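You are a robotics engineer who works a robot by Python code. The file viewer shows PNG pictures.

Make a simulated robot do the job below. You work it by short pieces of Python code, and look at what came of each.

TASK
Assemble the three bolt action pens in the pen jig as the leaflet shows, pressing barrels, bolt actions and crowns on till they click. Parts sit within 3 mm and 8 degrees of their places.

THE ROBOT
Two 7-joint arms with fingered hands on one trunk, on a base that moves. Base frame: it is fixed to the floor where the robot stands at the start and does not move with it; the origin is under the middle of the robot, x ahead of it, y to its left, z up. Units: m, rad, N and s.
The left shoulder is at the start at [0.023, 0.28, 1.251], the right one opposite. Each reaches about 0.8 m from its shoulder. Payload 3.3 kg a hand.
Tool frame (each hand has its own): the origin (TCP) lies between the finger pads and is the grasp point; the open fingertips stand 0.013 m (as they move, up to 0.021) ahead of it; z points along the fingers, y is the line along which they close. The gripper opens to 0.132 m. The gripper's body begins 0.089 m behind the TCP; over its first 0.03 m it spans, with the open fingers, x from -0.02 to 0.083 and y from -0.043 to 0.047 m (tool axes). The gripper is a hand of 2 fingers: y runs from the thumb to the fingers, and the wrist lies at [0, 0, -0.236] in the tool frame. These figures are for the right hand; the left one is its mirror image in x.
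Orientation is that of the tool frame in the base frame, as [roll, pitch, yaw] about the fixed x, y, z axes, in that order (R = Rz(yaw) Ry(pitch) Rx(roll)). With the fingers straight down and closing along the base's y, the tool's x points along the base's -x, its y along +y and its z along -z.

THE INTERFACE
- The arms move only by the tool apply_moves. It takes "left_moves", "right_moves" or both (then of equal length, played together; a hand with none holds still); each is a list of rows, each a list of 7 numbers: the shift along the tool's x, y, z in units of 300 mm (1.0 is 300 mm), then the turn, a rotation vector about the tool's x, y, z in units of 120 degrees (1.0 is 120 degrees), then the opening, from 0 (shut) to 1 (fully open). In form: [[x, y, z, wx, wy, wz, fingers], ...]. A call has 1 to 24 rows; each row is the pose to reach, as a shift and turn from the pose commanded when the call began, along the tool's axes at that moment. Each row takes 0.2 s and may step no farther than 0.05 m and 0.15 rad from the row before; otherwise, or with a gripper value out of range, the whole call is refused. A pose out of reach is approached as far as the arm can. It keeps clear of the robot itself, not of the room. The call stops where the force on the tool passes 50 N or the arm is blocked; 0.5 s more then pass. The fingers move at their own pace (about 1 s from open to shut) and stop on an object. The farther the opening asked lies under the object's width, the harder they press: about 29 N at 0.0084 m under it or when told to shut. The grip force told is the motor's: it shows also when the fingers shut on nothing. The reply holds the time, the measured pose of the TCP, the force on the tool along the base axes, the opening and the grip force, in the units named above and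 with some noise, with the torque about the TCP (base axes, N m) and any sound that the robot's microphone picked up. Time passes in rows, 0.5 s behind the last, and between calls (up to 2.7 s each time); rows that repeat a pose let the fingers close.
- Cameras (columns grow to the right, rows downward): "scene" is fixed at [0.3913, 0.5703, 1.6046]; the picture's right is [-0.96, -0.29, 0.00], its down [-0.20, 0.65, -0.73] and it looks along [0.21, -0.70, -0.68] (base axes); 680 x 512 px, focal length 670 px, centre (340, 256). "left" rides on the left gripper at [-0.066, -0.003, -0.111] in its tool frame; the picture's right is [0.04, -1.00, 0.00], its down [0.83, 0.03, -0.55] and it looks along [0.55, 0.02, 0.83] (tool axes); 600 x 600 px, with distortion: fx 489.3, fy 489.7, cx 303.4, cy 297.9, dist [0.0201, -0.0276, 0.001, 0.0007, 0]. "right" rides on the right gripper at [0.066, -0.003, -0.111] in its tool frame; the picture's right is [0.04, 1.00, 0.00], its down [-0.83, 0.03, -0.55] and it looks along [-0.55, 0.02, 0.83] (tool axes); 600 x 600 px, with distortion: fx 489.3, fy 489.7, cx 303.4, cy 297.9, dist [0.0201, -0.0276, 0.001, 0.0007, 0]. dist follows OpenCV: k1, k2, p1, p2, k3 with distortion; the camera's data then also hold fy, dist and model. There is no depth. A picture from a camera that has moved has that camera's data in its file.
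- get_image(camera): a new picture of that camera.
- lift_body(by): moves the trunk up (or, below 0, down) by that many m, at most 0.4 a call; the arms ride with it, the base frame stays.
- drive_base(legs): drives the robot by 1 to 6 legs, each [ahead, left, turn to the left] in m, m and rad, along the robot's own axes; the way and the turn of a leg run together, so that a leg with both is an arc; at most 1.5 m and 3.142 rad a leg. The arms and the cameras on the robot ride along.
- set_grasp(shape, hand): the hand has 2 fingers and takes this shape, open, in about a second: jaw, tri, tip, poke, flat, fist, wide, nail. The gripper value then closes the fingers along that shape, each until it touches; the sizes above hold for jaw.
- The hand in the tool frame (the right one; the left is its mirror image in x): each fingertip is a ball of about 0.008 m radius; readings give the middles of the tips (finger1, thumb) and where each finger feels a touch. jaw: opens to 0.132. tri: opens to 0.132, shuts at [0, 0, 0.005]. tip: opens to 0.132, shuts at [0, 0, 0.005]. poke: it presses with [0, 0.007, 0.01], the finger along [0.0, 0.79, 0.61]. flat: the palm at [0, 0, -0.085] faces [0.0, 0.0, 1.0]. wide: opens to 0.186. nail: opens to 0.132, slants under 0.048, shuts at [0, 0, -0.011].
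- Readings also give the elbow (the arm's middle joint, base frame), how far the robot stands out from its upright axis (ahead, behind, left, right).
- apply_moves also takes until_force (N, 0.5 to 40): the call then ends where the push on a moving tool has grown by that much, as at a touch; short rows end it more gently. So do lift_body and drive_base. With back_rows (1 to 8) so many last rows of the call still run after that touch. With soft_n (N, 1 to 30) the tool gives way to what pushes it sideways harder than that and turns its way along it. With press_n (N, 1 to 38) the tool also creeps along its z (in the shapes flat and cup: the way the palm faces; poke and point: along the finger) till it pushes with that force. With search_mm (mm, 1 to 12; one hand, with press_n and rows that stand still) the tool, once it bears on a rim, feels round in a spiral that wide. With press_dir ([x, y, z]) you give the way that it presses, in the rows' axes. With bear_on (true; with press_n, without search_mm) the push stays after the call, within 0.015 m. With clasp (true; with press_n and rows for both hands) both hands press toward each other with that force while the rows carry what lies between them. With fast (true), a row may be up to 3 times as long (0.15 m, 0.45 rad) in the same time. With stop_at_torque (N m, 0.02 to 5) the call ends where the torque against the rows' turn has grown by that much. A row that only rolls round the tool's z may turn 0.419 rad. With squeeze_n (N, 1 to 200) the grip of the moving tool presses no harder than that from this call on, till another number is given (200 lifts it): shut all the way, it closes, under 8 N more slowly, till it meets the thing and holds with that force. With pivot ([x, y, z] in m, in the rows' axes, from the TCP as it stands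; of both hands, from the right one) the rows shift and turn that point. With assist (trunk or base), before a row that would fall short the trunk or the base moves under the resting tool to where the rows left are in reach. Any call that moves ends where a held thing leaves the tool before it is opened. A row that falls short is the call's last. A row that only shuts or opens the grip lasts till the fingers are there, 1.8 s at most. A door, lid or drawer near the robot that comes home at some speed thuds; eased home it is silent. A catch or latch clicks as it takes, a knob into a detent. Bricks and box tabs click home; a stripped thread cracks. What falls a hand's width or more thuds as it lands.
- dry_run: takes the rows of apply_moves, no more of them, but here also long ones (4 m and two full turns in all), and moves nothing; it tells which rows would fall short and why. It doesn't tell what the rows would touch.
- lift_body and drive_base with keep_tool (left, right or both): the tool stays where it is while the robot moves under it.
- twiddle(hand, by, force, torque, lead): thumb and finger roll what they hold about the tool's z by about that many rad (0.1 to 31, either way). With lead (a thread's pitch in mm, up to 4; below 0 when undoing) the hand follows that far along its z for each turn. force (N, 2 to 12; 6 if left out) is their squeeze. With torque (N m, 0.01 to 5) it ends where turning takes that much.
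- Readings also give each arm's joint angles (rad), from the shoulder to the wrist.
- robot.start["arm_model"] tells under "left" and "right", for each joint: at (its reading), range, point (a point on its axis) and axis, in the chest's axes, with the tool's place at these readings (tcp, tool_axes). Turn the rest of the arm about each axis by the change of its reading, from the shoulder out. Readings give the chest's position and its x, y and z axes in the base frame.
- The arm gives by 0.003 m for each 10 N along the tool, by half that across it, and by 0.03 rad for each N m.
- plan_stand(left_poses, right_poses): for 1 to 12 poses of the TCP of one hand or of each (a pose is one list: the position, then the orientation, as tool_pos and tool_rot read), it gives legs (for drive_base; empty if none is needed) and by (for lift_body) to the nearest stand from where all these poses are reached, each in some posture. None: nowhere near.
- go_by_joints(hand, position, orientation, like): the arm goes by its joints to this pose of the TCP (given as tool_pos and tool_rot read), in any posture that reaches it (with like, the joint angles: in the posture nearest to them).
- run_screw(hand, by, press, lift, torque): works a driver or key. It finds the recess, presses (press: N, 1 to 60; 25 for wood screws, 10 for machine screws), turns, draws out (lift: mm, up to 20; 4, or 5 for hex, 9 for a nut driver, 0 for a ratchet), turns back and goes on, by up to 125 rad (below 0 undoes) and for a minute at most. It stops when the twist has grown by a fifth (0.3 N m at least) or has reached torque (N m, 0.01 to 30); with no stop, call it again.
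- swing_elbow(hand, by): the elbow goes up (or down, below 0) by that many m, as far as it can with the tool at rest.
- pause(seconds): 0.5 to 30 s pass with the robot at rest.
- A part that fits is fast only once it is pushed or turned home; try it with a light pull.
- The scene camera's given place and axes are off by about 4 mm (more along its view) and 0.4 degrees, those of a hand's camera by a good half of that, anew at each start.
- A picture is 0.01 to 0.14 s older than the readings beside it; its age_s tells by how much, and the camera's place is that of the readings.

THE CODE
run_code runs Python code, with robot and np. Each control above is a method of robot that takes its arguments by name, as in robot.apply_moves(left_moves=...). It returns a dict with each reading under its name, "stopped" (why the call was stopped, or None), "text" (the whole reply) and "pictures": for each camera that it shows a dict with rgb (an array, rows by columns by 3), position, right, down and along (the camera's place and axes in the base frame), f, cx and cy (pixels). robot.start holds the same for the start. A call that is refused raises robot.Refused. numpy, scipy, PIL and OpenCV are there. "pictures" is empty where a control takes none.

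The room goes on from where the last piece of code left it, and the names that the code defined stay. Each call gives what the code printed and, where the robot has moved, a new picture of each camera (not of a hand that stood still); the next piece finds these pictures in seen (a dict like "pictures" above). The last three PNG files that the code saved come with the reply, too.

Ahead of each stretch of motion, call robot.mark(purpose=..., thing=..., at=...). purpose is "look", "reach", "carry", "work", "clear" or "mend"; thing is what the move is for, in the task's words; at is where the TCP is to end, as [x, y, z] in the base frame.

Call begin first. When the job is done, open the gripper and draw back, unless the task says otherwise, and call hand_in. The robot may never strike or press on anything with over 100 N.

Request:
begin()

```text
The code runs in /workdir/runs/start0.
time_s: 0.0
left_tool_pos: [0.4265, 0.2427, 1.2328]
left_tool_rot: [3.141, -0.001, 3.14]
left_wrist_force: [-0.3, -0.3, 0.7]
left_torque: [-0.02, 0.0, -0.03]
left_width: 0.1322
left_gripper_force: 0.1
left_shape: jaw
left_fingertips: [[0.0005, 0.0733, 0.0047], [0.0003, -0.0747, 0.0049]]
left_joint angles: [2.564, 0.063, -2.512, 1.15, -1.445, 1.187, -2.489]
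left_elbow: [0.2012, 0.2822, 1.4799]
right_tool_pos: [0.3911, -0.1197, 1.1966]
right_tool_rot: [3.141, -0.001, -3.141]
right_wrist_force: [0.5, -0.5, -0.1]
right_torque: [0.01, -0.01, 0.0]
right_width: 0.1318
right_gripper_force: 0.1
right_shape: jaw
right_fingertips: [[-0.0002, 0.0735, 0.0051], [-0.0002, -0.0735, 0.0046]]
right_joint angles: [2.456, 0.014, -2.028, 1.304, -1.463, 0.942, 1.129]
right_elbow: [0.2182, -0.2596, 1.4658]
trunk travel left (down, up): [-0.533, 0.228]
robot x, y, heading: [-0.0002, 0.0004, -0.001]
stands out: [0.517, 0.28, 0.354, 0.342]
chest position: [0.0076, 0.0011, 1.2495]
chest axes: [[0.9999, 0.0, -0.017], [0.0, 1.0, -0.0004], [0.017, 0.0004, 0.9999]]
at 0 s; pictures: scene, right, left
```

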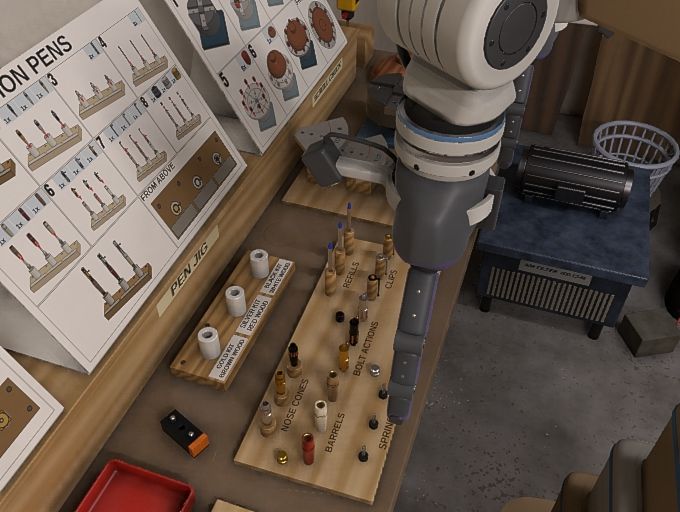

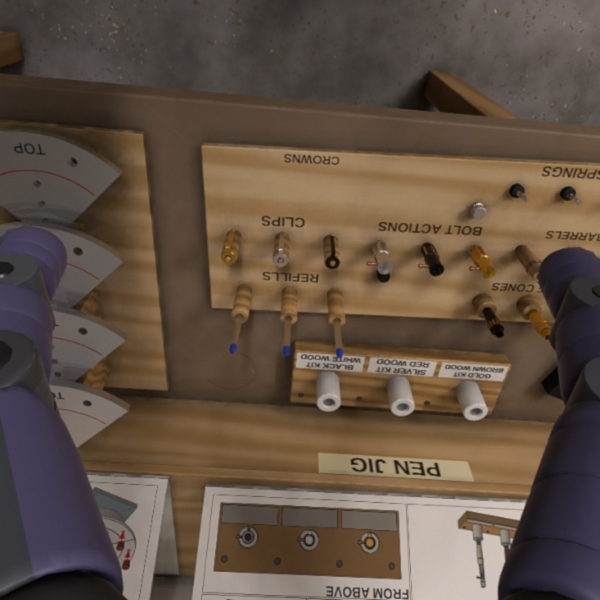

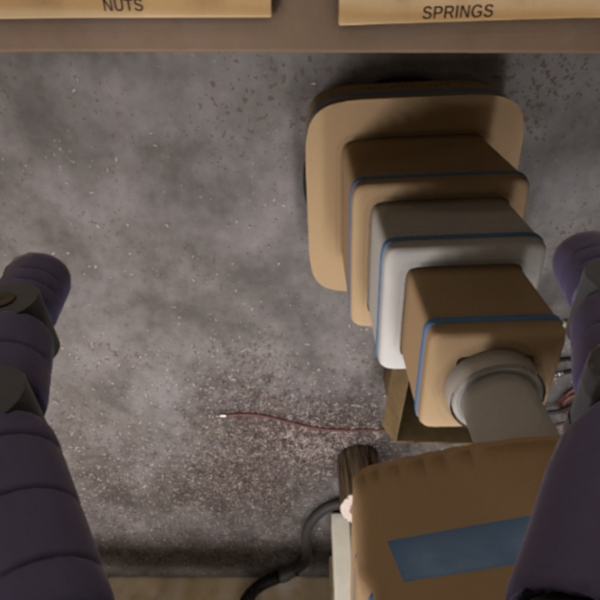

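```python
from PIL import Image
import cv2, os
print(os.getcwd())
print(robot.start.keys())
P=robot.start['pictures']
for k,v in P.items():
    print(k,{a:(b if a!='rgb' else b.shape) for a,b in v.items()})
def crop(img,x0,y0,x1,y1,s,name,rot=0):
    im=Image.fromarray(img[y0:y1,x0:x1]).resize((int((x1-x0)*s),int((y1-y0)*s)),Image.LANCZOS)
    if rot: im=im.rotate(rot,expand=True,resample=Image.BICUBIC)
    im.save(name)
crop(P['scene']['rgb'],0,0,260,380,4,'a.png')
crop(P['scene']['rgb'],150,180,450,512,4,'b.png')
crop(P['right']['rgb'],180,130,600,600,3,'c.png',180)
print(robot.start['arm_model'])
```

```text
/workdir/runs/start0
dict_keys(['stopped', 'text', 'time_s', 'left_tool_pos', 'left_tool_rot', 'left_wrist_force', 'left_torque', 'left_width', 'left_gripper_force', 'left_shape', 'left_fingertips', 'left_joint angles', 'left_elbow', 'right_tool_pos', 'right_tool_rot', 'right_wrist_force', 'right_torque', 'right_width', 'right_gripper_force', 'right_shape', 'right_fingertips', 'right_joint angles', 'right_elbow', 'trunk travel left (down, up)', 'robot x, y, heading', 'stands out', 'chest position', 'chest axes', 'pictures', 'arm_model'])
scene {'position': array([0.3913, 0.5703, 1.6046]), 'right': array([-0.956 , -0.2935,  0.    ]), 'down': array([-0.2007,  0.6535, -0.7298]), 'along': array([ 0.2142, -0.6976, -0.6837]), 'f': 669.8, 'cx': 340.0, 'cy': 256.0, 'age_s': 0.121, 'rgb': (512, 680, 3)}
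right {'position': array([ 0.3249, -0.1209,  1.3088]), 'right': array([-4.230e-02,  9.991e-01, -6.000e-04]), 'down': array([0.8338, 0.0356, 0.5509]), 'along': array([ 0.5505,  0.0229, -0.8345]), 'f': 489.3, 'cx': 303.4, 'cy': 297.9, 'fy': 489.7, 'dist': array([ 0.0201, -0.0276,  0.001 ,  0.0007,  0.    ]), 'model': 'radial', 'age_s': 0.045, 'rgb': (600, 600, 3)}
left {'position': array([0.492 , 0.2407, 1.3432]), 'right': array([-4.070e-02, -9.992e-01,  4.000e-04]), 'down': array([-0.832 ,  0.0341,  0.5538]), 'along': array([-0.5533,  0.0222, -0.8327]), 'f': 489.3, 'cx': 303.4, 'cy': 297.9, 'fy': 489.7, 'dist': array([ 0.0201, -0.0276,  0.001 ,  0.0007,  0.    ]), 'model': 'radial', 'age_s': 0.027, 'rgb': (600, 600, 3)}
{'left': {'at': [2.56337, 0.06353, -2.51223, 1.15052, -1.44443, 1.18613, -2.48832], 'range': [[-1.15192, 2.96706], [-0.40143, 2.56563], [-2.56563, 2.56563], [0.03491, 2.51327], [-1.46608, 1.46608], [-2.00713, 2.00713], [-3.00197, 3.00197]], 'point': [[0.0153, 0.2137, 0.001], [0.0153, 0.2798, 0.001], [0.0627, 0.2853, 0.0742], [0.193, 0.2815, 0.2334], [0.3691, 0.1889, 0.2537], [0.4095, 0.241, 0.228], [0.4106, 0.241, 0.173]], 'axis': [[0.0, -1.0, -0.0004], [-0.8395, -0.0002, 0.5434], [-0.5423, -0.0632, -0.8378], [0.4662, 0.8069, -0.3627], [-0.21, -0.2973, -0.9314], [-0.7938, 0.608, -0.0151], [-0.0195, -0.0006, 0.9998]], 'slides': [False, False, False, False, False, False, False], 'tcp': [0.4142, 0.2412, -0.0084], 'tool_axes': [[-0.9998, 0.0002, -0.0195], [0.0002, 1.0, 0.0006], [0.0195, 0.0006, -0.9998]]}, 'right': {'at': [2.45603, 0.01414, -2.02825, 1.30359, -1.46259, 0.9423, 1.1294], 'range': [[-1.15192, 2.96706], [-0.40143, 2.56563], [-2.56563, 2.56563], [0.03491, 2.51327], [-1.46608, 1.46608], [-2.00713, 2.00713], [-3.00197, 3.00197]], 'point': [[0.0153, -0.2146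, 0.0008], [0.0153, -0.2807, 0.0008], [0.0704, -0.2819, 0.0686], [0.2087, -0.2595, 0.2193], [0.3233, -0.096, 0.2318], [0.3759, -0.1205, 0.1913], [0.377, -0.1205, 0.1363]], 'axis': [[0.0, -1.0, -0.0004], [0.7764, 0.0002, -0.6303], [0.6302, -0.0145, 0.7763], [-0.6926, 0.4414, 0.5705], [0.5152, -0.2508, 0.8195], [0.427, 0.9042, 0.0082], [0.0201, -0.0004, -0.9998]], 'slides': [False, False, False, False, False, False, False], 'tcp': [0.3806, -0.1205, -0.045], 'tool_axes': [[-0.9998, 0.0, -0.0201], [0.0, 1.0, -0.0004], [0.0201, -0.0004, -0.9998]]}}
at 0 s; pictures: a.png, b.png, c.png
```

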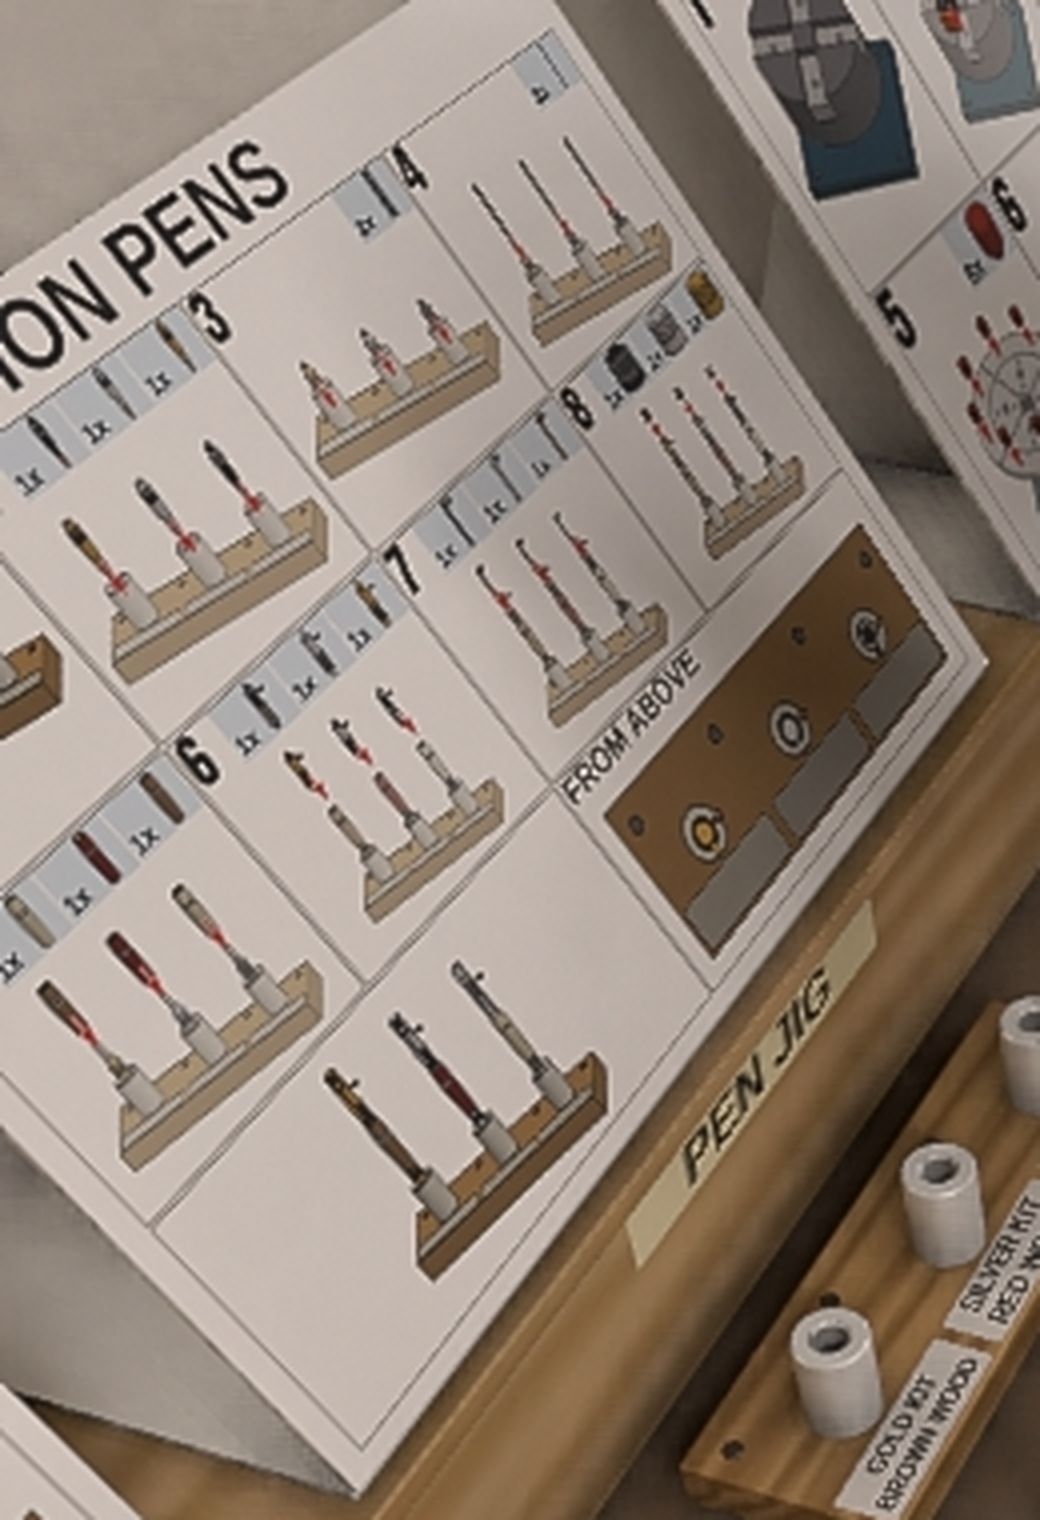

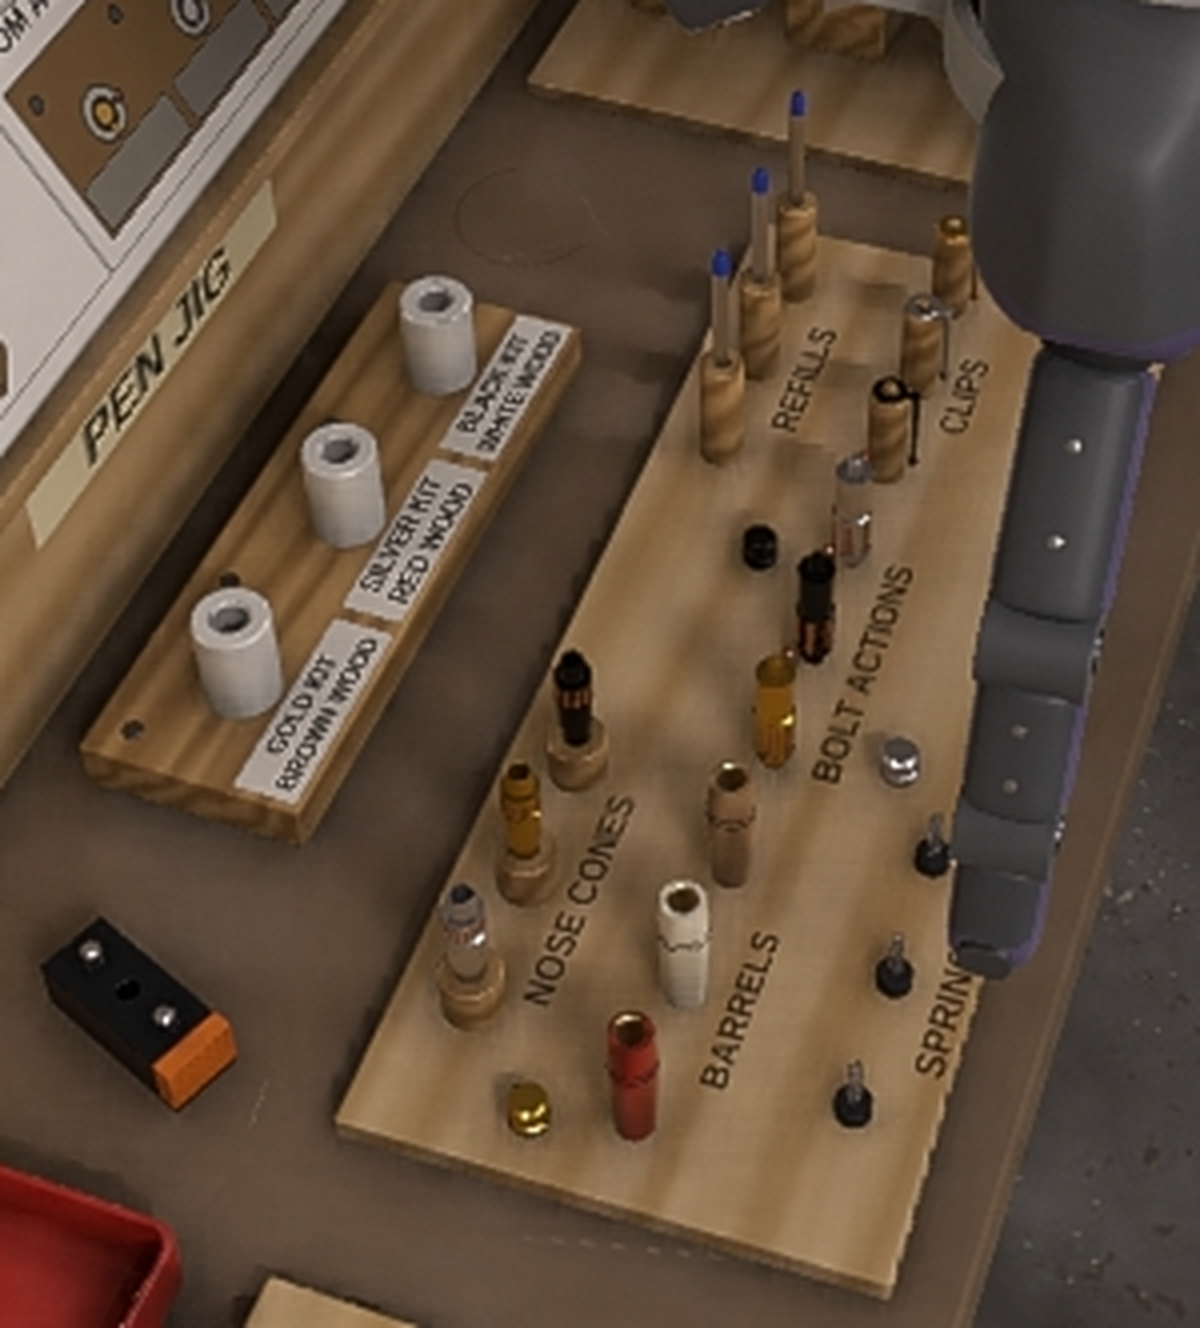

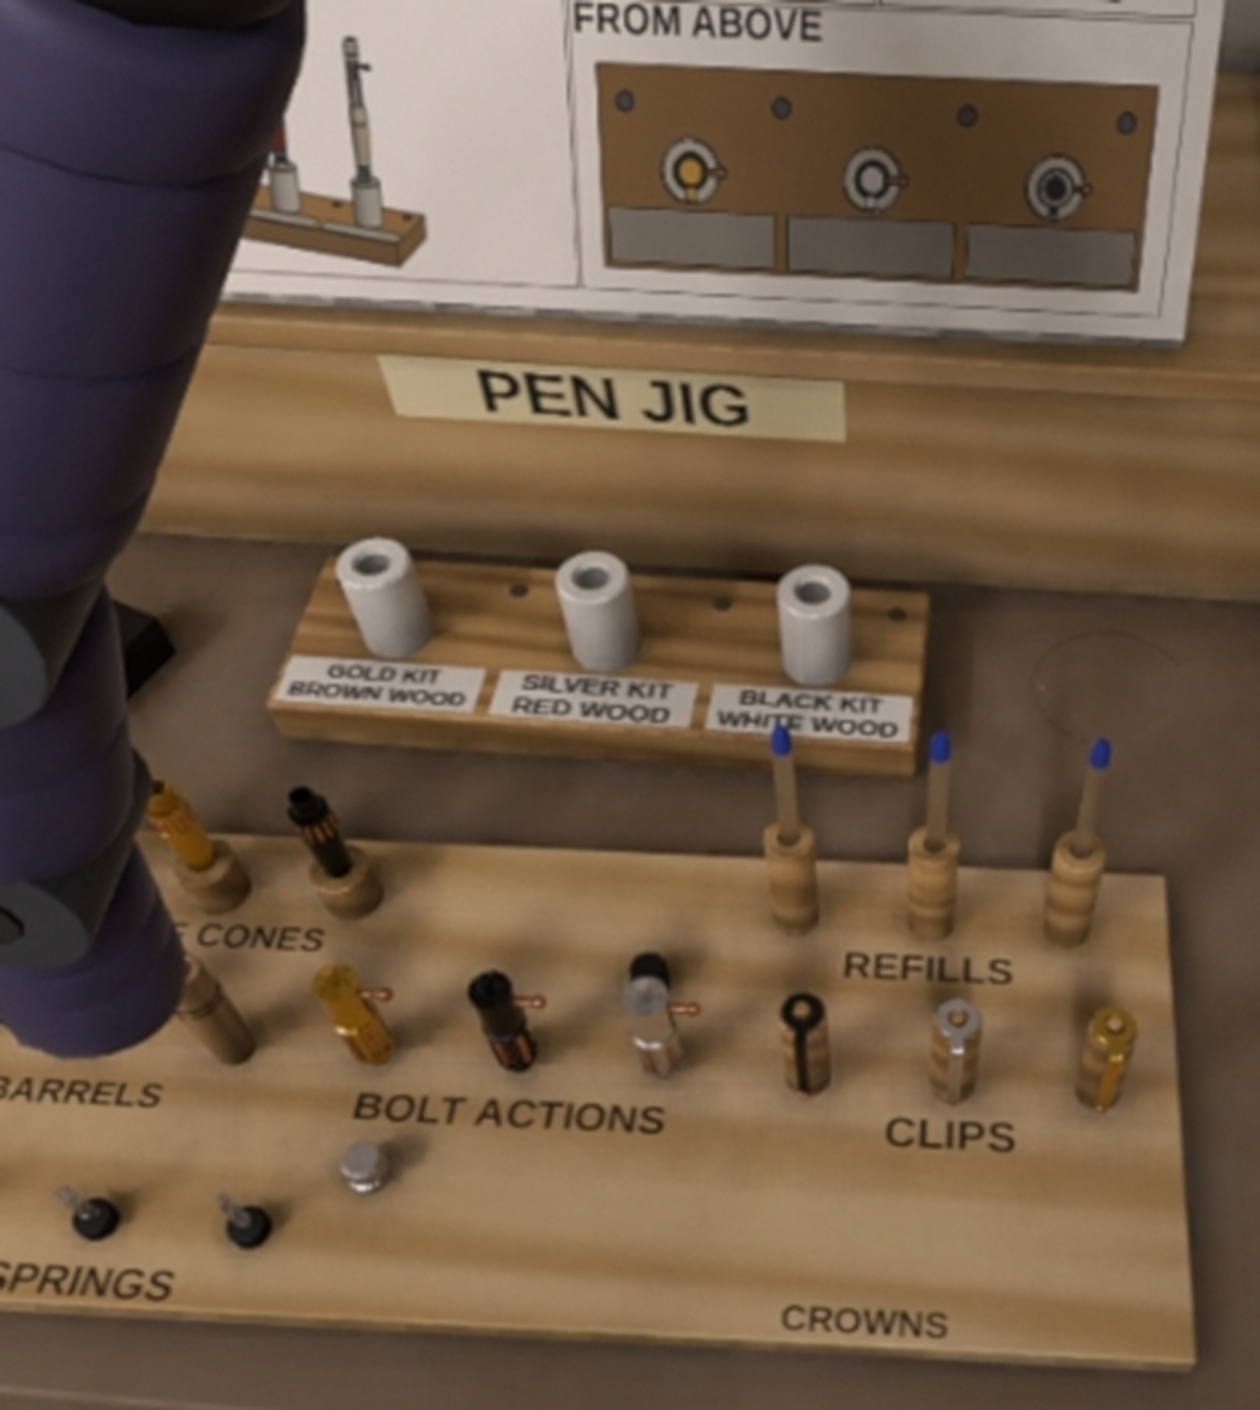

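```python
def grab(cam,n=1):
    ims=[];
    for i in range(n):
        r=robot.get_image(camera=cam); p=r['pictures'][cam]; ims.append(p['rgb'].astype(np.float32))
    p=dict(p); p['rgb']=np.clip(np.mean(ims,0)+.5,0,255).astype(np.uint8); p['n']=n
    return p
import time
t=time.time()
S0=grab('scene',8); R0=grab('right',8)
print(time.time()-t)
r=robot.get_image(camera='right'); print(r['text'])
def Kof(p): return np.array([[p['f'],0,p['cx']],[0,p.get('fy',p['f']),p['cy']],[0,0,1.]])
def Rof(p):
    M=np.array([p['right'],p['down'],p['along']],float).T
    u,s,vt=np.linalg.svd(M); return u@vt
def ray(p,uv):
    d=p.get('dist',np.zeros(5))
    x=cv2.undistortPoints(np.array([[uv]],float),Kof(p),np.array(d,float))[0,0]
    v=Rof(p)@np.array([x[0],x[1],1]); return np.array(p['position'],float),v/np.linalg.norm(v)
def proj(p,X):
    X=np.atleast_2d(np.array(X,float)); Xc=(X-p['position'])@Rof(p)
    uv,_=cv2.projectPoints(Xc,np.zeros(3),np.zeros(3),Kof(p),np.array(p.get('dist',np.zeros(5)),float))
    return uv[:,0,:] if len(X)>1 else uv[0,0]
def tri(obs):
    A=np.zeros((3,3));b=np.zeros(3);rs=[ray(p,uv) for p,uv in obs]
    for o,d in rs:
        M=np.eye(3)-np.outer(d,d);A+=M;b+=M@o
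    X=np.linalg.solve(A,b)
    return X,[float(np.linalg.norm(np.cross(X-o,d))) for o,d in rs]
def onz(p,uv,z):
    o,d=ray(p,uv); return o+d*(z-o[2])/d[2]
np.set_printoptions(precision=4,suppress=True,linewidth=150)
def fs(x,y): return (150+(x+.5)/4-.5,180+(y+.5)/4-.5)
def fr(x,y): return (180+(1259-x+.5)/3-.5,130+(1409-y+.5)/3-.5)
pts={'jig gold':((231,618),(371,564)),'jig silver':((338,450),(590,577)),'jig black':((435,301),(813,592)),
'refill1':((722,253),(780,730)),'refill2':((761,171),(940,736)),'refill3':((798,94),(1102,742)),
'board far right':((820,235),(1165,877)),'jigc':((581,328),(915,752)),'screw':((230,579),(518,590)),
'black nose':((573,657),(300,795)),'silver crown':((900,752),(362,1160)),'spr2':((895,938),(63,1190)),'spr1':((935,817),(224,1198)),
'boltgold':((775,670),(335,982)),'clipblack':((888,388),(802,1010)),'clipgold':((953,225),(1113,1025))}
for k,(a,b) in pts.items():
    print(k,*tri([(S0,fs(*a)),(R0,fr(*b))]))
crop(S0['rgb'],0,0,260,380,4,'a.png')
```

```text
10.6629159450531
taken
jig gold [0.7183 0.0818 0.9328] [0.00493219216614142, 0.004932192166141443]
jig silver [0.7159 0.0017 0.9323] [0.004897458767775184, 0.0048974587677752795]
jig black [ 0.7132 -0.0794  0.931 ] [0.004840649421132467, 0.004840649421132638]
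refill1 [ 0.6023 -0.0796  0.9848] [0.00422238124409248, 0.0042223812440924605]
refill2 [ 0.6026 -0.1259  0.9841] [0.004206147033409389, 0.004206147033409319]
refill3 [ 0.6029 -0.1727  0.9833] [0.004117097529927301, 0.004117097529927214]
board far right [ 0.6065 -0.2014  0.8974] [0.004213912911172168, 0.004213912911172127]
jigc [ 0.6717 -0.1182  0.8936] [0.005110567093486933, 0.0051105670934868015]
screw [0.7435 0.0401 0.8974] [0.005184422644741308, 0.005184422644741385]
black nose [0.6026 0.0731 0.9455] [0.004460477643688415, 0.004460477643688314]
silver crown [0.5018 0.0432 0.899 ] [0.004662191181664035, 0.004662191181663885]
spr2 [0.4832 0.1208 0.9126] [0.00452321206031414, 0.004523212060314045]
spr1 [0.4828 0.0743 0.9125] [0.004475596648628811, 0.004475596648628796]
boltgold [0.5426 0.0505 0.9344] [0.004631344797320285, 0.004631344797320239]
clipblack [ 0.5424 -0.0878  0.9289] [0.0049393953276866106, 0.004939395327686525]
clipgold [ 0.5419 -0.1804  0.9279] [0.005042241439356733, 0.005042241439356521]
at 0 s; pictures: a.png
```

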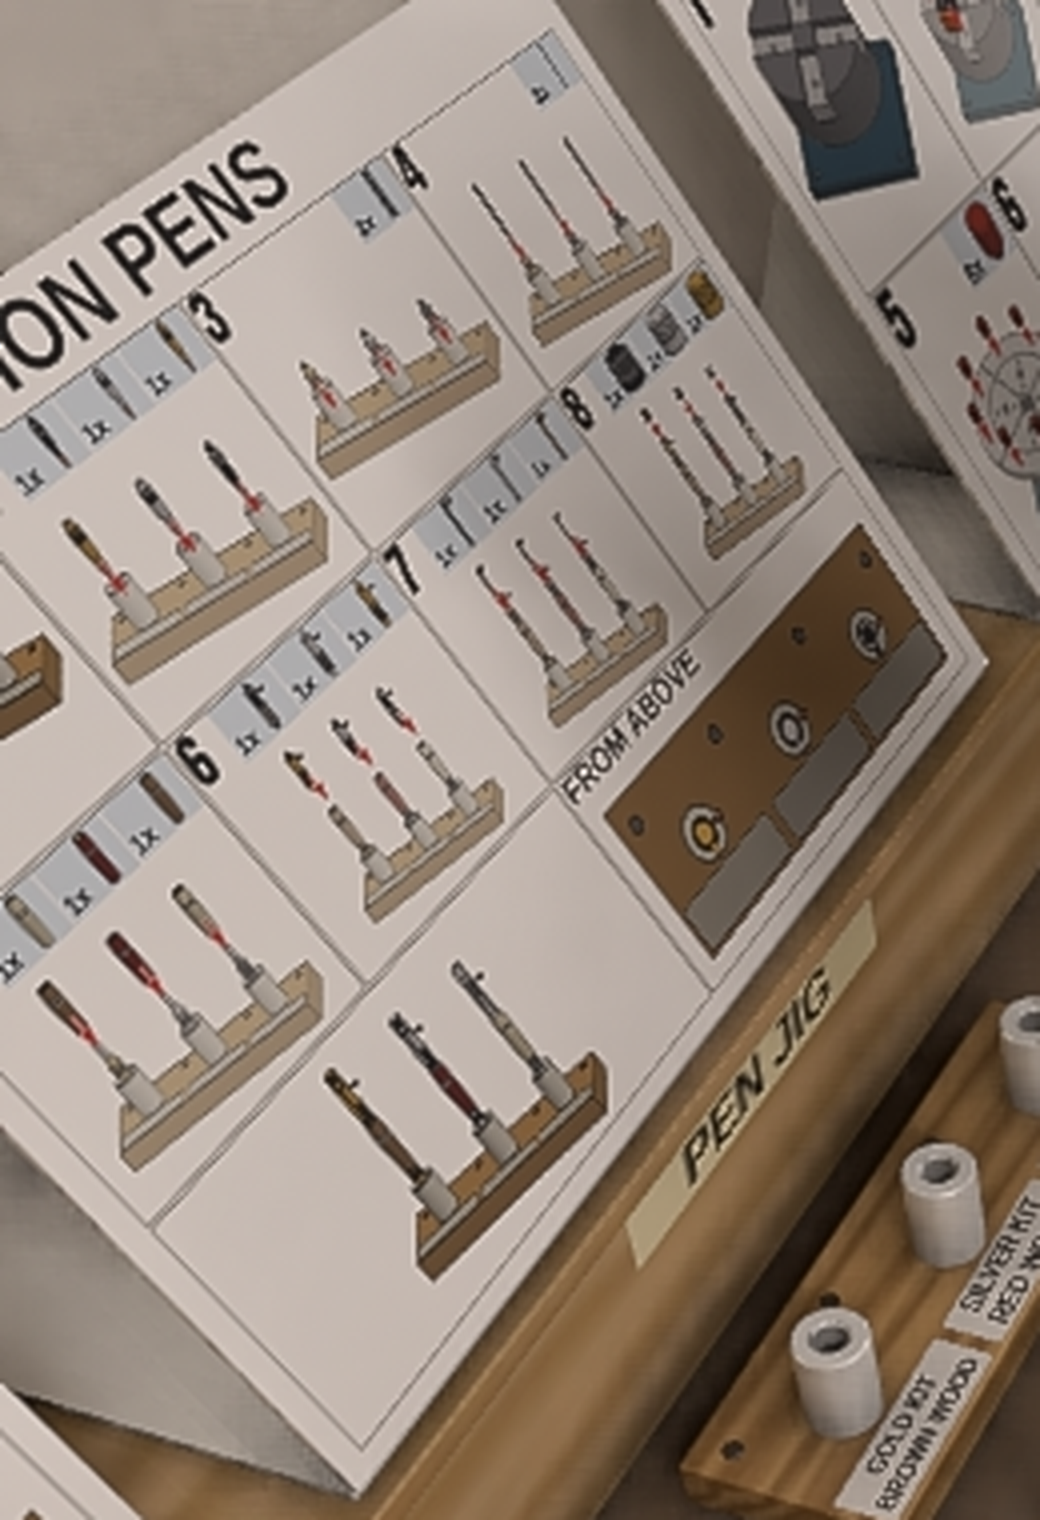

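```python
def fa(x,y): return ((x+.5)/4-.5,(y+.5)/4-.5)
# grid intersections of leaflet: (col,row)
src=np.float32([fa(553,32),fa(841,468),fa(152,1226),fa(165,742),fa(374,552),fa(549,392),fa(194,290),fa(392,150),fa(555,786),fa(365,983),fa(706,610)])
W=400;Hh=420
dst=np.float32([(4,0),(4,2),(0,2),(1,1),(2,1),(3,1),(2,0),(3,0),(2,2),(1,2),(3,2)])*[W,Hh]+[30,130]
Hm,_=cv2.findHomography(src,np.float32(dst),0)
im=cv2.warpPerspective(S0['rgb'],Hm,(1680,1420),flags=cv2.INTER_LANCZOS4)
Image.fromarray(im).save('a.png')
D=[np.pi,0,np.pi]
poses=[[0.715,0.08,0.95]+D,[0.715,-0.08,0.95]+D,[0.715,0.08,1.15]+D,[0.715,-0.08,1.15]+D,[0.48,0.17,0.9]+D,[0.6,0.17,0.93]+D,[0.54,-0.18,0.93]+D,[0.6,-0.18,1.05]+D,[0.48,0.17,1.0]+D]
print(robot.plan_stand(right_poses=poses)['text'])
print(robot.plan_stand(left_poses=poses)['text'])
L0=grab('left',4)
for uv in [(300,52),(50,50),(550,52)]: print('edge',onz(L0,uv,0.875))
for uv in [(300,98),(50,80),(550,123)]: print('edge',onz(R0,uv,0.875))
for uv in [(420,82),(330,87),(500,87)]: print('base',onz(L0,uv,0.05),onz(L0,uv,0.25))
for uv in [(430,72),(490,112)]: print('leg',onz(R0,uv,0.0))
```

```text
legs: [[0.15, 0.15, 0.0], [0.0, 0.0, 0.524]]
by: 0.0
legs: [[0.225, -0.225, 0.0], [0.0, 0.0, -0.262]]
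by: 0.1
edge [0.4346 0.2458 0.875 ]
edge [0.4452 0.4603 0.875 ]
edge [0.4259 0.0312 0.875 ]
edge [ 0.4113 -0.1204  0.875 ]
edge [ 0.4059 -0.3258  0.875 ]
edge [0.4226 0.0943 0.875 ]
base [ 0.2553 -0.0358  0.05  ] [0.2919 0.007  0.25  ]
base [0.2531 0.1845 0.05  ] [0.2901 0.1932 0.25  ]
base [ 0.2356 -0.2333  0.05  ] [ 0.2753 -0.16    0.25  ]
leg [0.5123 0.1966 0.    ]
leg [0.5992 0.367  0.    ]
at 0 s; pictures: scene, a.png
```

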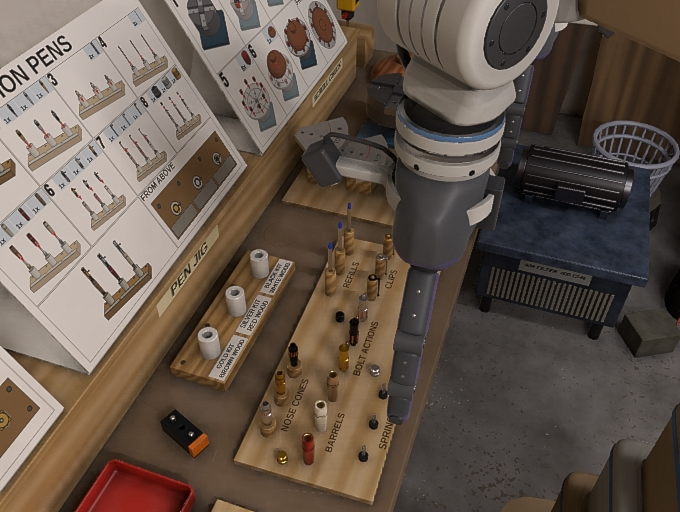

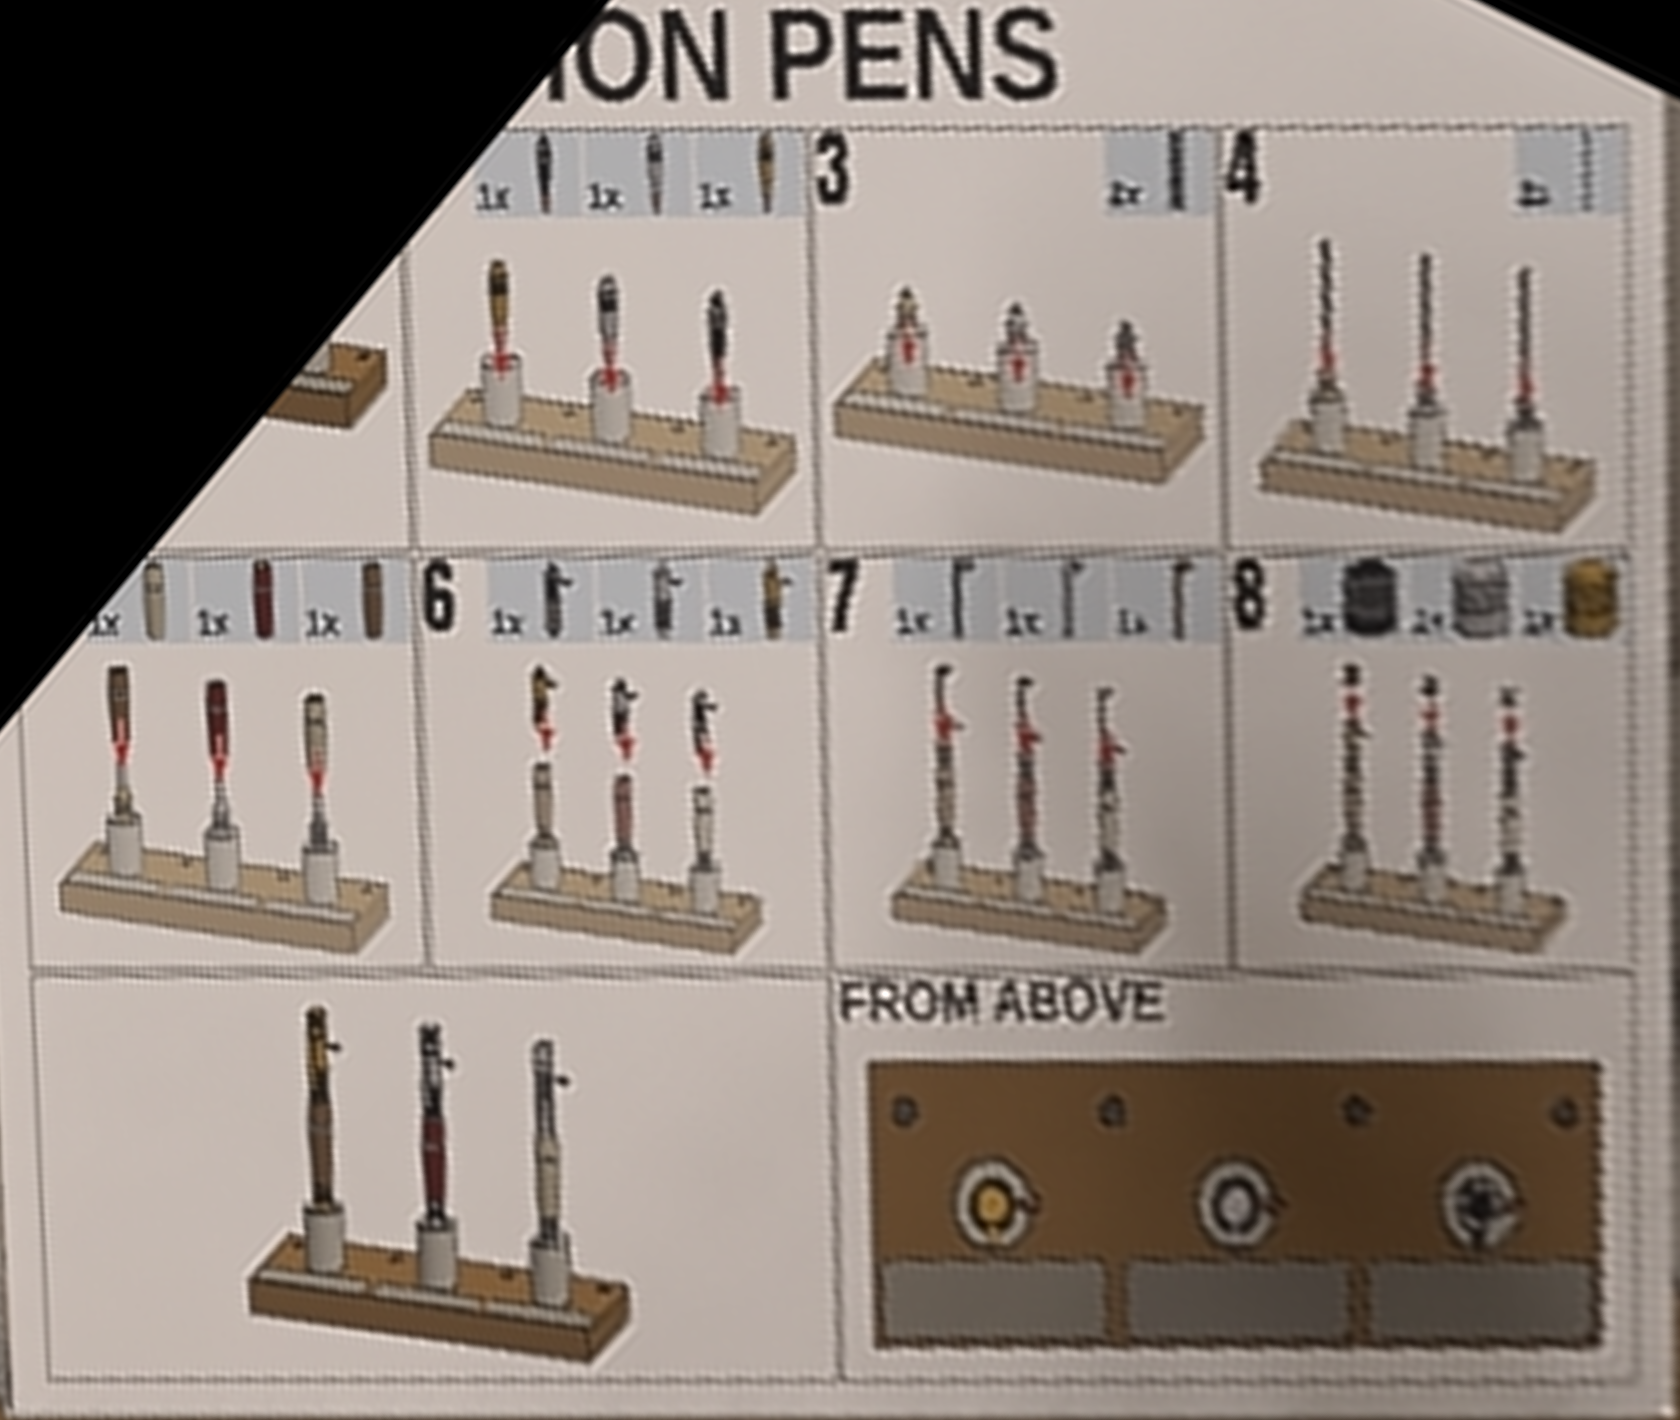

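```python
from scipy.spatial.transform import Rotation as Rot
from scipy.optimize import least_squares
AM=robot.start['arm_model']
def rv(v): return cv2.Rodrigues(np.array(v,float))[0]
def fk(hand,q,allp=False):
    m=AM[hand]; R=np.eye(3); t=np.zeros(3); pts=[]
    for i in range(7):
        a=np.array(m['axis'][i]);p=np.array(m['point'][i])
        pts.append(R@p+t)
        Ri=rv(a/np.linalg.norm(a)*(q[i]-m['at'][i]))
        t=t+R@(p-Ri@p); R=R@Ri
    T=R@np.array(m['tcp'])+t; A=R@np.array(m['tool_axes']).T
    return (T,A,np.array(pts)) if allp else (T,A)
def ik(hand,pos,R,q0,w=0.002):
    lo,hi=np.array(AM[hand]['range']).T; mid=(lo+hi)/2
    def f(q):
        T,A=fk(hand,q)
        return np.r_[T-pos,0.2*cv2.Rodrigues(R.T@A)[0].ravel(),w*((q-mid)/(hi-lo)*2)**3]
    s=least_squares(f,np.clip(q0,lo+1e-3,hi-1e-3),bounds=(lo,hi),max_nfev=60)
    return s.x,np.linalg.norm(f(s.x)[:6]),np.min(np.minimum(s.x-lo,hi-s.x))
def Rz(a): return rv([0,0,a])
RD=Rot.from_euler('xyz',[np.pi,0,np.pi]).as_matrix()
q0=np.array(AM['right']['at'])
T,A,pp=fk('right',q0,True); print(pp, np.linalg.norm(pp[3]-pp[1]),np.linalg.norm(pp[5]-pp[3]))
test=[(0.715,0.08,0.93),(0.715,-0.08,0.93),(0.715,0.08,1.13),(0.715,-0.08,1.13),(0.48,0.17,0.9),(0.48,0.07,0.9),(0.6,0.17,0.93),(0.54,-0.18,0.93),(0.6,-0.18,1.08),(0.48,0.07,1.0)]
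for st in [(0.15,0.15,0.524,0),(0.15,0.15,0.524,0.1),(0.19,0.2,0,0.05),(0.19,0.2,0,0.15),(0.17,0.15,0.3,0.12),(0.15,0.15,0.524,0.17)]:
    Rc=Rz(st[2]);c=np.array([st[0],st[1],1.2495+st[3]])+Rc@[0.0076,0,0]
    for yaw in (0,np.pi/2,-np.pi/2):
        out=[]
        for p in test:
            q,e,mg=ik('right',Rc.T@(np.array(p)-c),Rc.T@Rz(yaw)@RD,q0+np.r_[np.zeros(6),-yaw+st[2]])
            out.append('%.0f/%.2f'%(e*1000,mg))
        print(st,round(yaw,2),out)
```

```text
[[ 0.0153 -0.2146  0.0008]
 [ 0.0153 -0.2807  0.0008]
 [ 0.0704 -0.2819  0.0686]
 [ 0.2087 -0.2595  0.2193]
 [ 0.3233 -0.096   0.2318]
 [ 0.3759 -0.1205  0.1913]
 [ 0.377  -0.1205  0.1363]] 0.29256665907105683 0.21922782670090038
(0.15, 0.15, 0.524, 0) 0 ['0/0.29', '0/0.19', '0/0.06', '6/0.00', '0/0.37', '0/0.11', '0/0.35', '37/0.00', '85/0.00', '1/0.00']
(0.15, 0.15, 0.524, 0) 1.57 ['0/0.29', '0/0.19', '0/0.06', '6/0.00', '0/0.39', '0/0.11', '0/0.36', '37/0.00', '85/0.00', '1/0.00']
(0.15, 0.15, 0.524, 0) -1.57 ['0/0.18', '0/0.17', '0/0.12', '6/0.00', '85/0.00', '77/0.00', '31/0.00', '37/0.00', '85/0.00', '99/0.00']
(0.15, 0.15, 0.524, 0.1) 0 ['0/0.34', '0/0.33', '0/0.25', '0/0.09', '0/0.35', '0/0.34', '0/0.36', '0/0.36', '42/0.00', '0/0.11']
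(0.15, 0.15, 0.524, 0.1) 1.57 ['0/0.34', '0/0.33', '0/0.25', '0/0.09', '0/0.37', '0/0.35', '0/0.37', '0/0.36', '42/0.00', '0/0.11']
(0.15, 0.15, 0.524, 0.1) -1.57 ['0/0.24', '0/0.29', '0/0.15', '0/0.07', '48/0.00', '41/0.00', '6/0.00', '0/0.36', '42/0.00', '77/0.00']
(0.19, 0.2, 0, 0.05) 0 ['7/0.00', '0/0.23', '10/0.00', '2/0.00', '0/0.25', '0/0.37', '0/0.17', '0/0.28', '0/0.21', '0/0.38']
(0.19, 0.2, 0, 0.05) 1.57 ['7/0.00', '0/0.23', '10/0.00', '2/0.00', '0/0.24', '0/0.38', '0/0.17', '0/0.28', '0/0.21', '0/0.38']
(0.19, 0.2, 0, 0.05) -1.57 ['7/0.00', '0/0.27', '10/0.00', '2/0.00', '24/0.00', '22/0.00', '0/0.19', '0/0.26', '0/0.19', '43/0.00']
(0.19, 0.2, 0, 0.15) 0 ['23/0.00', '7/0.00', '3/0.00', '0/0.18', '0/0.26', '0/0.36', '0/0.06', '0/0.39', '0/0.27', '0/0.37']
(0.19, 0.2, 0, 0.15) 1.57 ['23/0.00', '7/0.00', '3/0.00', '0/0.18', '0/0.26', '0/0.36', '0/0.06', '0/0.39', '0/0.27', '0/0.38']
(0.19, 0.2, 0, 0.15) -1.57 ['23/0.00', '7/0.00', '3/0.00', '0/0.22', '0/0.09', '0/0.07', '0/0.05', '0/0.36', '0/0.25', '22/0.00']
(0.17, 0.15, 0.3, 0.12) 0 ['0/0.39', '0/0.35', '0/0.27', '0/0.23', '0/0.33', '0/0.36', '0/0.33', '0/0.34', '0/0.10', '0/0.34']
(0.17, 0.15, 0.3, 0.12) 1.57 ['0/0.39', '0/0.35', '0/0.26', '0/0.23', '0/0.34', '0/0.37', '0/0.34', '0/0.34', '0/0.10', '0/0.34']
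(0.17, 0.15, 0.3, 0.12) -1.57 ['0/0.32', '0/0.29', '0/0.19', '0/0.19', '21/0.00', '24/0.00', '0/0.12', '0/0.32', '0/0.09', '61/0.00']
(0.15, 0.15, 0.524, 0.17) 0 ['0/0.38', '0/0.42', '0/0.28', '0/0.16', '0/0.36', '0/0.38', '0/0.37', '0/0.57', '0/0.42', '0/0.29']
(0.15, 0.15, 0.524, 0.17) 1.57 ['0/0.38', '0/0.42', '0/0.28', '0/0.16', '0/0.37', '0/0.39', '0/0.38', '0/0.57', '0/0.42', '0/0.29']
(0.15, 0.15, 0.524, 0.17) -1.57 ['0/0.26', '0/0.36', '0/0.15', '0/0.14', '9/0.00', '8/0.00', '0/0.11', '0/0.57', '0/0.40', '53/0.00']
at 0 s; pictures: none, as the robot has not moved
```

```python
st=(0.17,0.15,0.3,0.14)
Rc=Rz(st[2]);cc=np.array([st[0],st[1],1.2495+st[3]])+Rc@[0.0076,0,0]
ql=np.array(AM['left']['at'])
rng=np.random.default_rng(0)
camL=np.array([-0.066,-0.003,-0.111]); CL=np.array([[0.04,-1,0],[0.83,0.03,-0.55],[0.55,0.02,0.83]]).T
res=[]
for tcp in [(0.58,0.33,1.06),(0.55,0.33,1.08),(0.62,0.33,1.08)]:
  for az in (-1.1,-0.8,-0.55):
    for el in (0,-0.3):
      for roll in (0,np.pi/4,np.pi/2,np.pi*0.75):
        z=np.array([np.cos(az)*np.cos(el),np.sin(az)*np.cos(el),np.sin(el)])
        x=np.array([0,0,-1.]); x-=z*(x@z); x/=np.linalg.norm(x); x=rv(z*roll)@x
        R=np.array([x,np.cross(z,x),z]).T
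        c=np.array(tcp)+R@camL
        uv=[]
        for P_ in [(0.715,0.08,0.93),(0.715,-0.08,1.08),(0.715,0.08,1.08)]:
            v=(R@CL).T@(np.array(P_)-c); uv.append((303+489*v[:2]/v[2]).round())
        uv=np.array(uv)
        if uv.min()<30 or uv.max()>570: continue
        best=None
        for k in range(3):
            q,e,mg=ik('left',Rc.T@(np.array(tcp)-cc),Rc.T@R,ql if k==0 else np.array([1,0.5,-0.5,1.2,0,0,0])+rng.normal(0,0.6,7))
            if e<0.001 and (best is None or mg>best[1]): best=(q,mg)
        if best: print(tcp,az,el,round(roll,2),c.round(2),uv.ravel(),best[0].round(2),round(best[1],2))
```

```text
(0.58, 0.33, 1.06) -1.1 0 0 [0.53 0.43 1.13] [301. 242. 370.  33. 292.  56.] [ 0.65  0.43 -0.9   1.   -0.75  0.79  1.88] 0.71
(0.58, 0.33, 1.06) -1.1 -0.3 2.36 [0.49 0.42 1.05] [345.  44. 158. 129. 222. 196.] [ 1.01  0.65 -1.6   1.4  -0.16  0.51  0.14] 0.97
(0.58, 0.33, 1.06) -0.8 0 0 [0.5  0.41 1.13] [397. 244. 514.  32. 412.  53.] [ 0.25  0.39 -0.5   1.4  -0.63  0.37  1.87] 0.79
(0.55, 0.33, 1.08) -1.1 0 0 [0.5  0.43 1.15] [273. 256. 341.  56. 259.  83.] [ 0.51  0.53 -0.77  1.28 -0.75  0.67  1.95] 0.71
(0.55, 0.33, 1.08) -1.1 -0.3 2.36 [0.46 0.42 1.07] [380.  51. 192. 132. 261. 196.] [ 0.79  0.73 -1.19  1.59 -0.49  0.39 -0.02] 0.92
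(0.62, 0.33, 1.08) -1.1 0 0 [0.57 0.43 1.15] [342. 270. 409.  57. 343.  88.] [ 0.8   0.35 -0.98  0.8  -0.75  0.86  1.91] 0.71
(0.62, 0.33, 1.08) -0.8 0 0 [0.54 0.41 1.15] [435. 279. 554.  59. 460.  89.] [ 0.38  0.34 -0.51  1.3  -0.67  0.35  1.89] 0.74
at 0 s; pictures: none, as the robot has not moved
```

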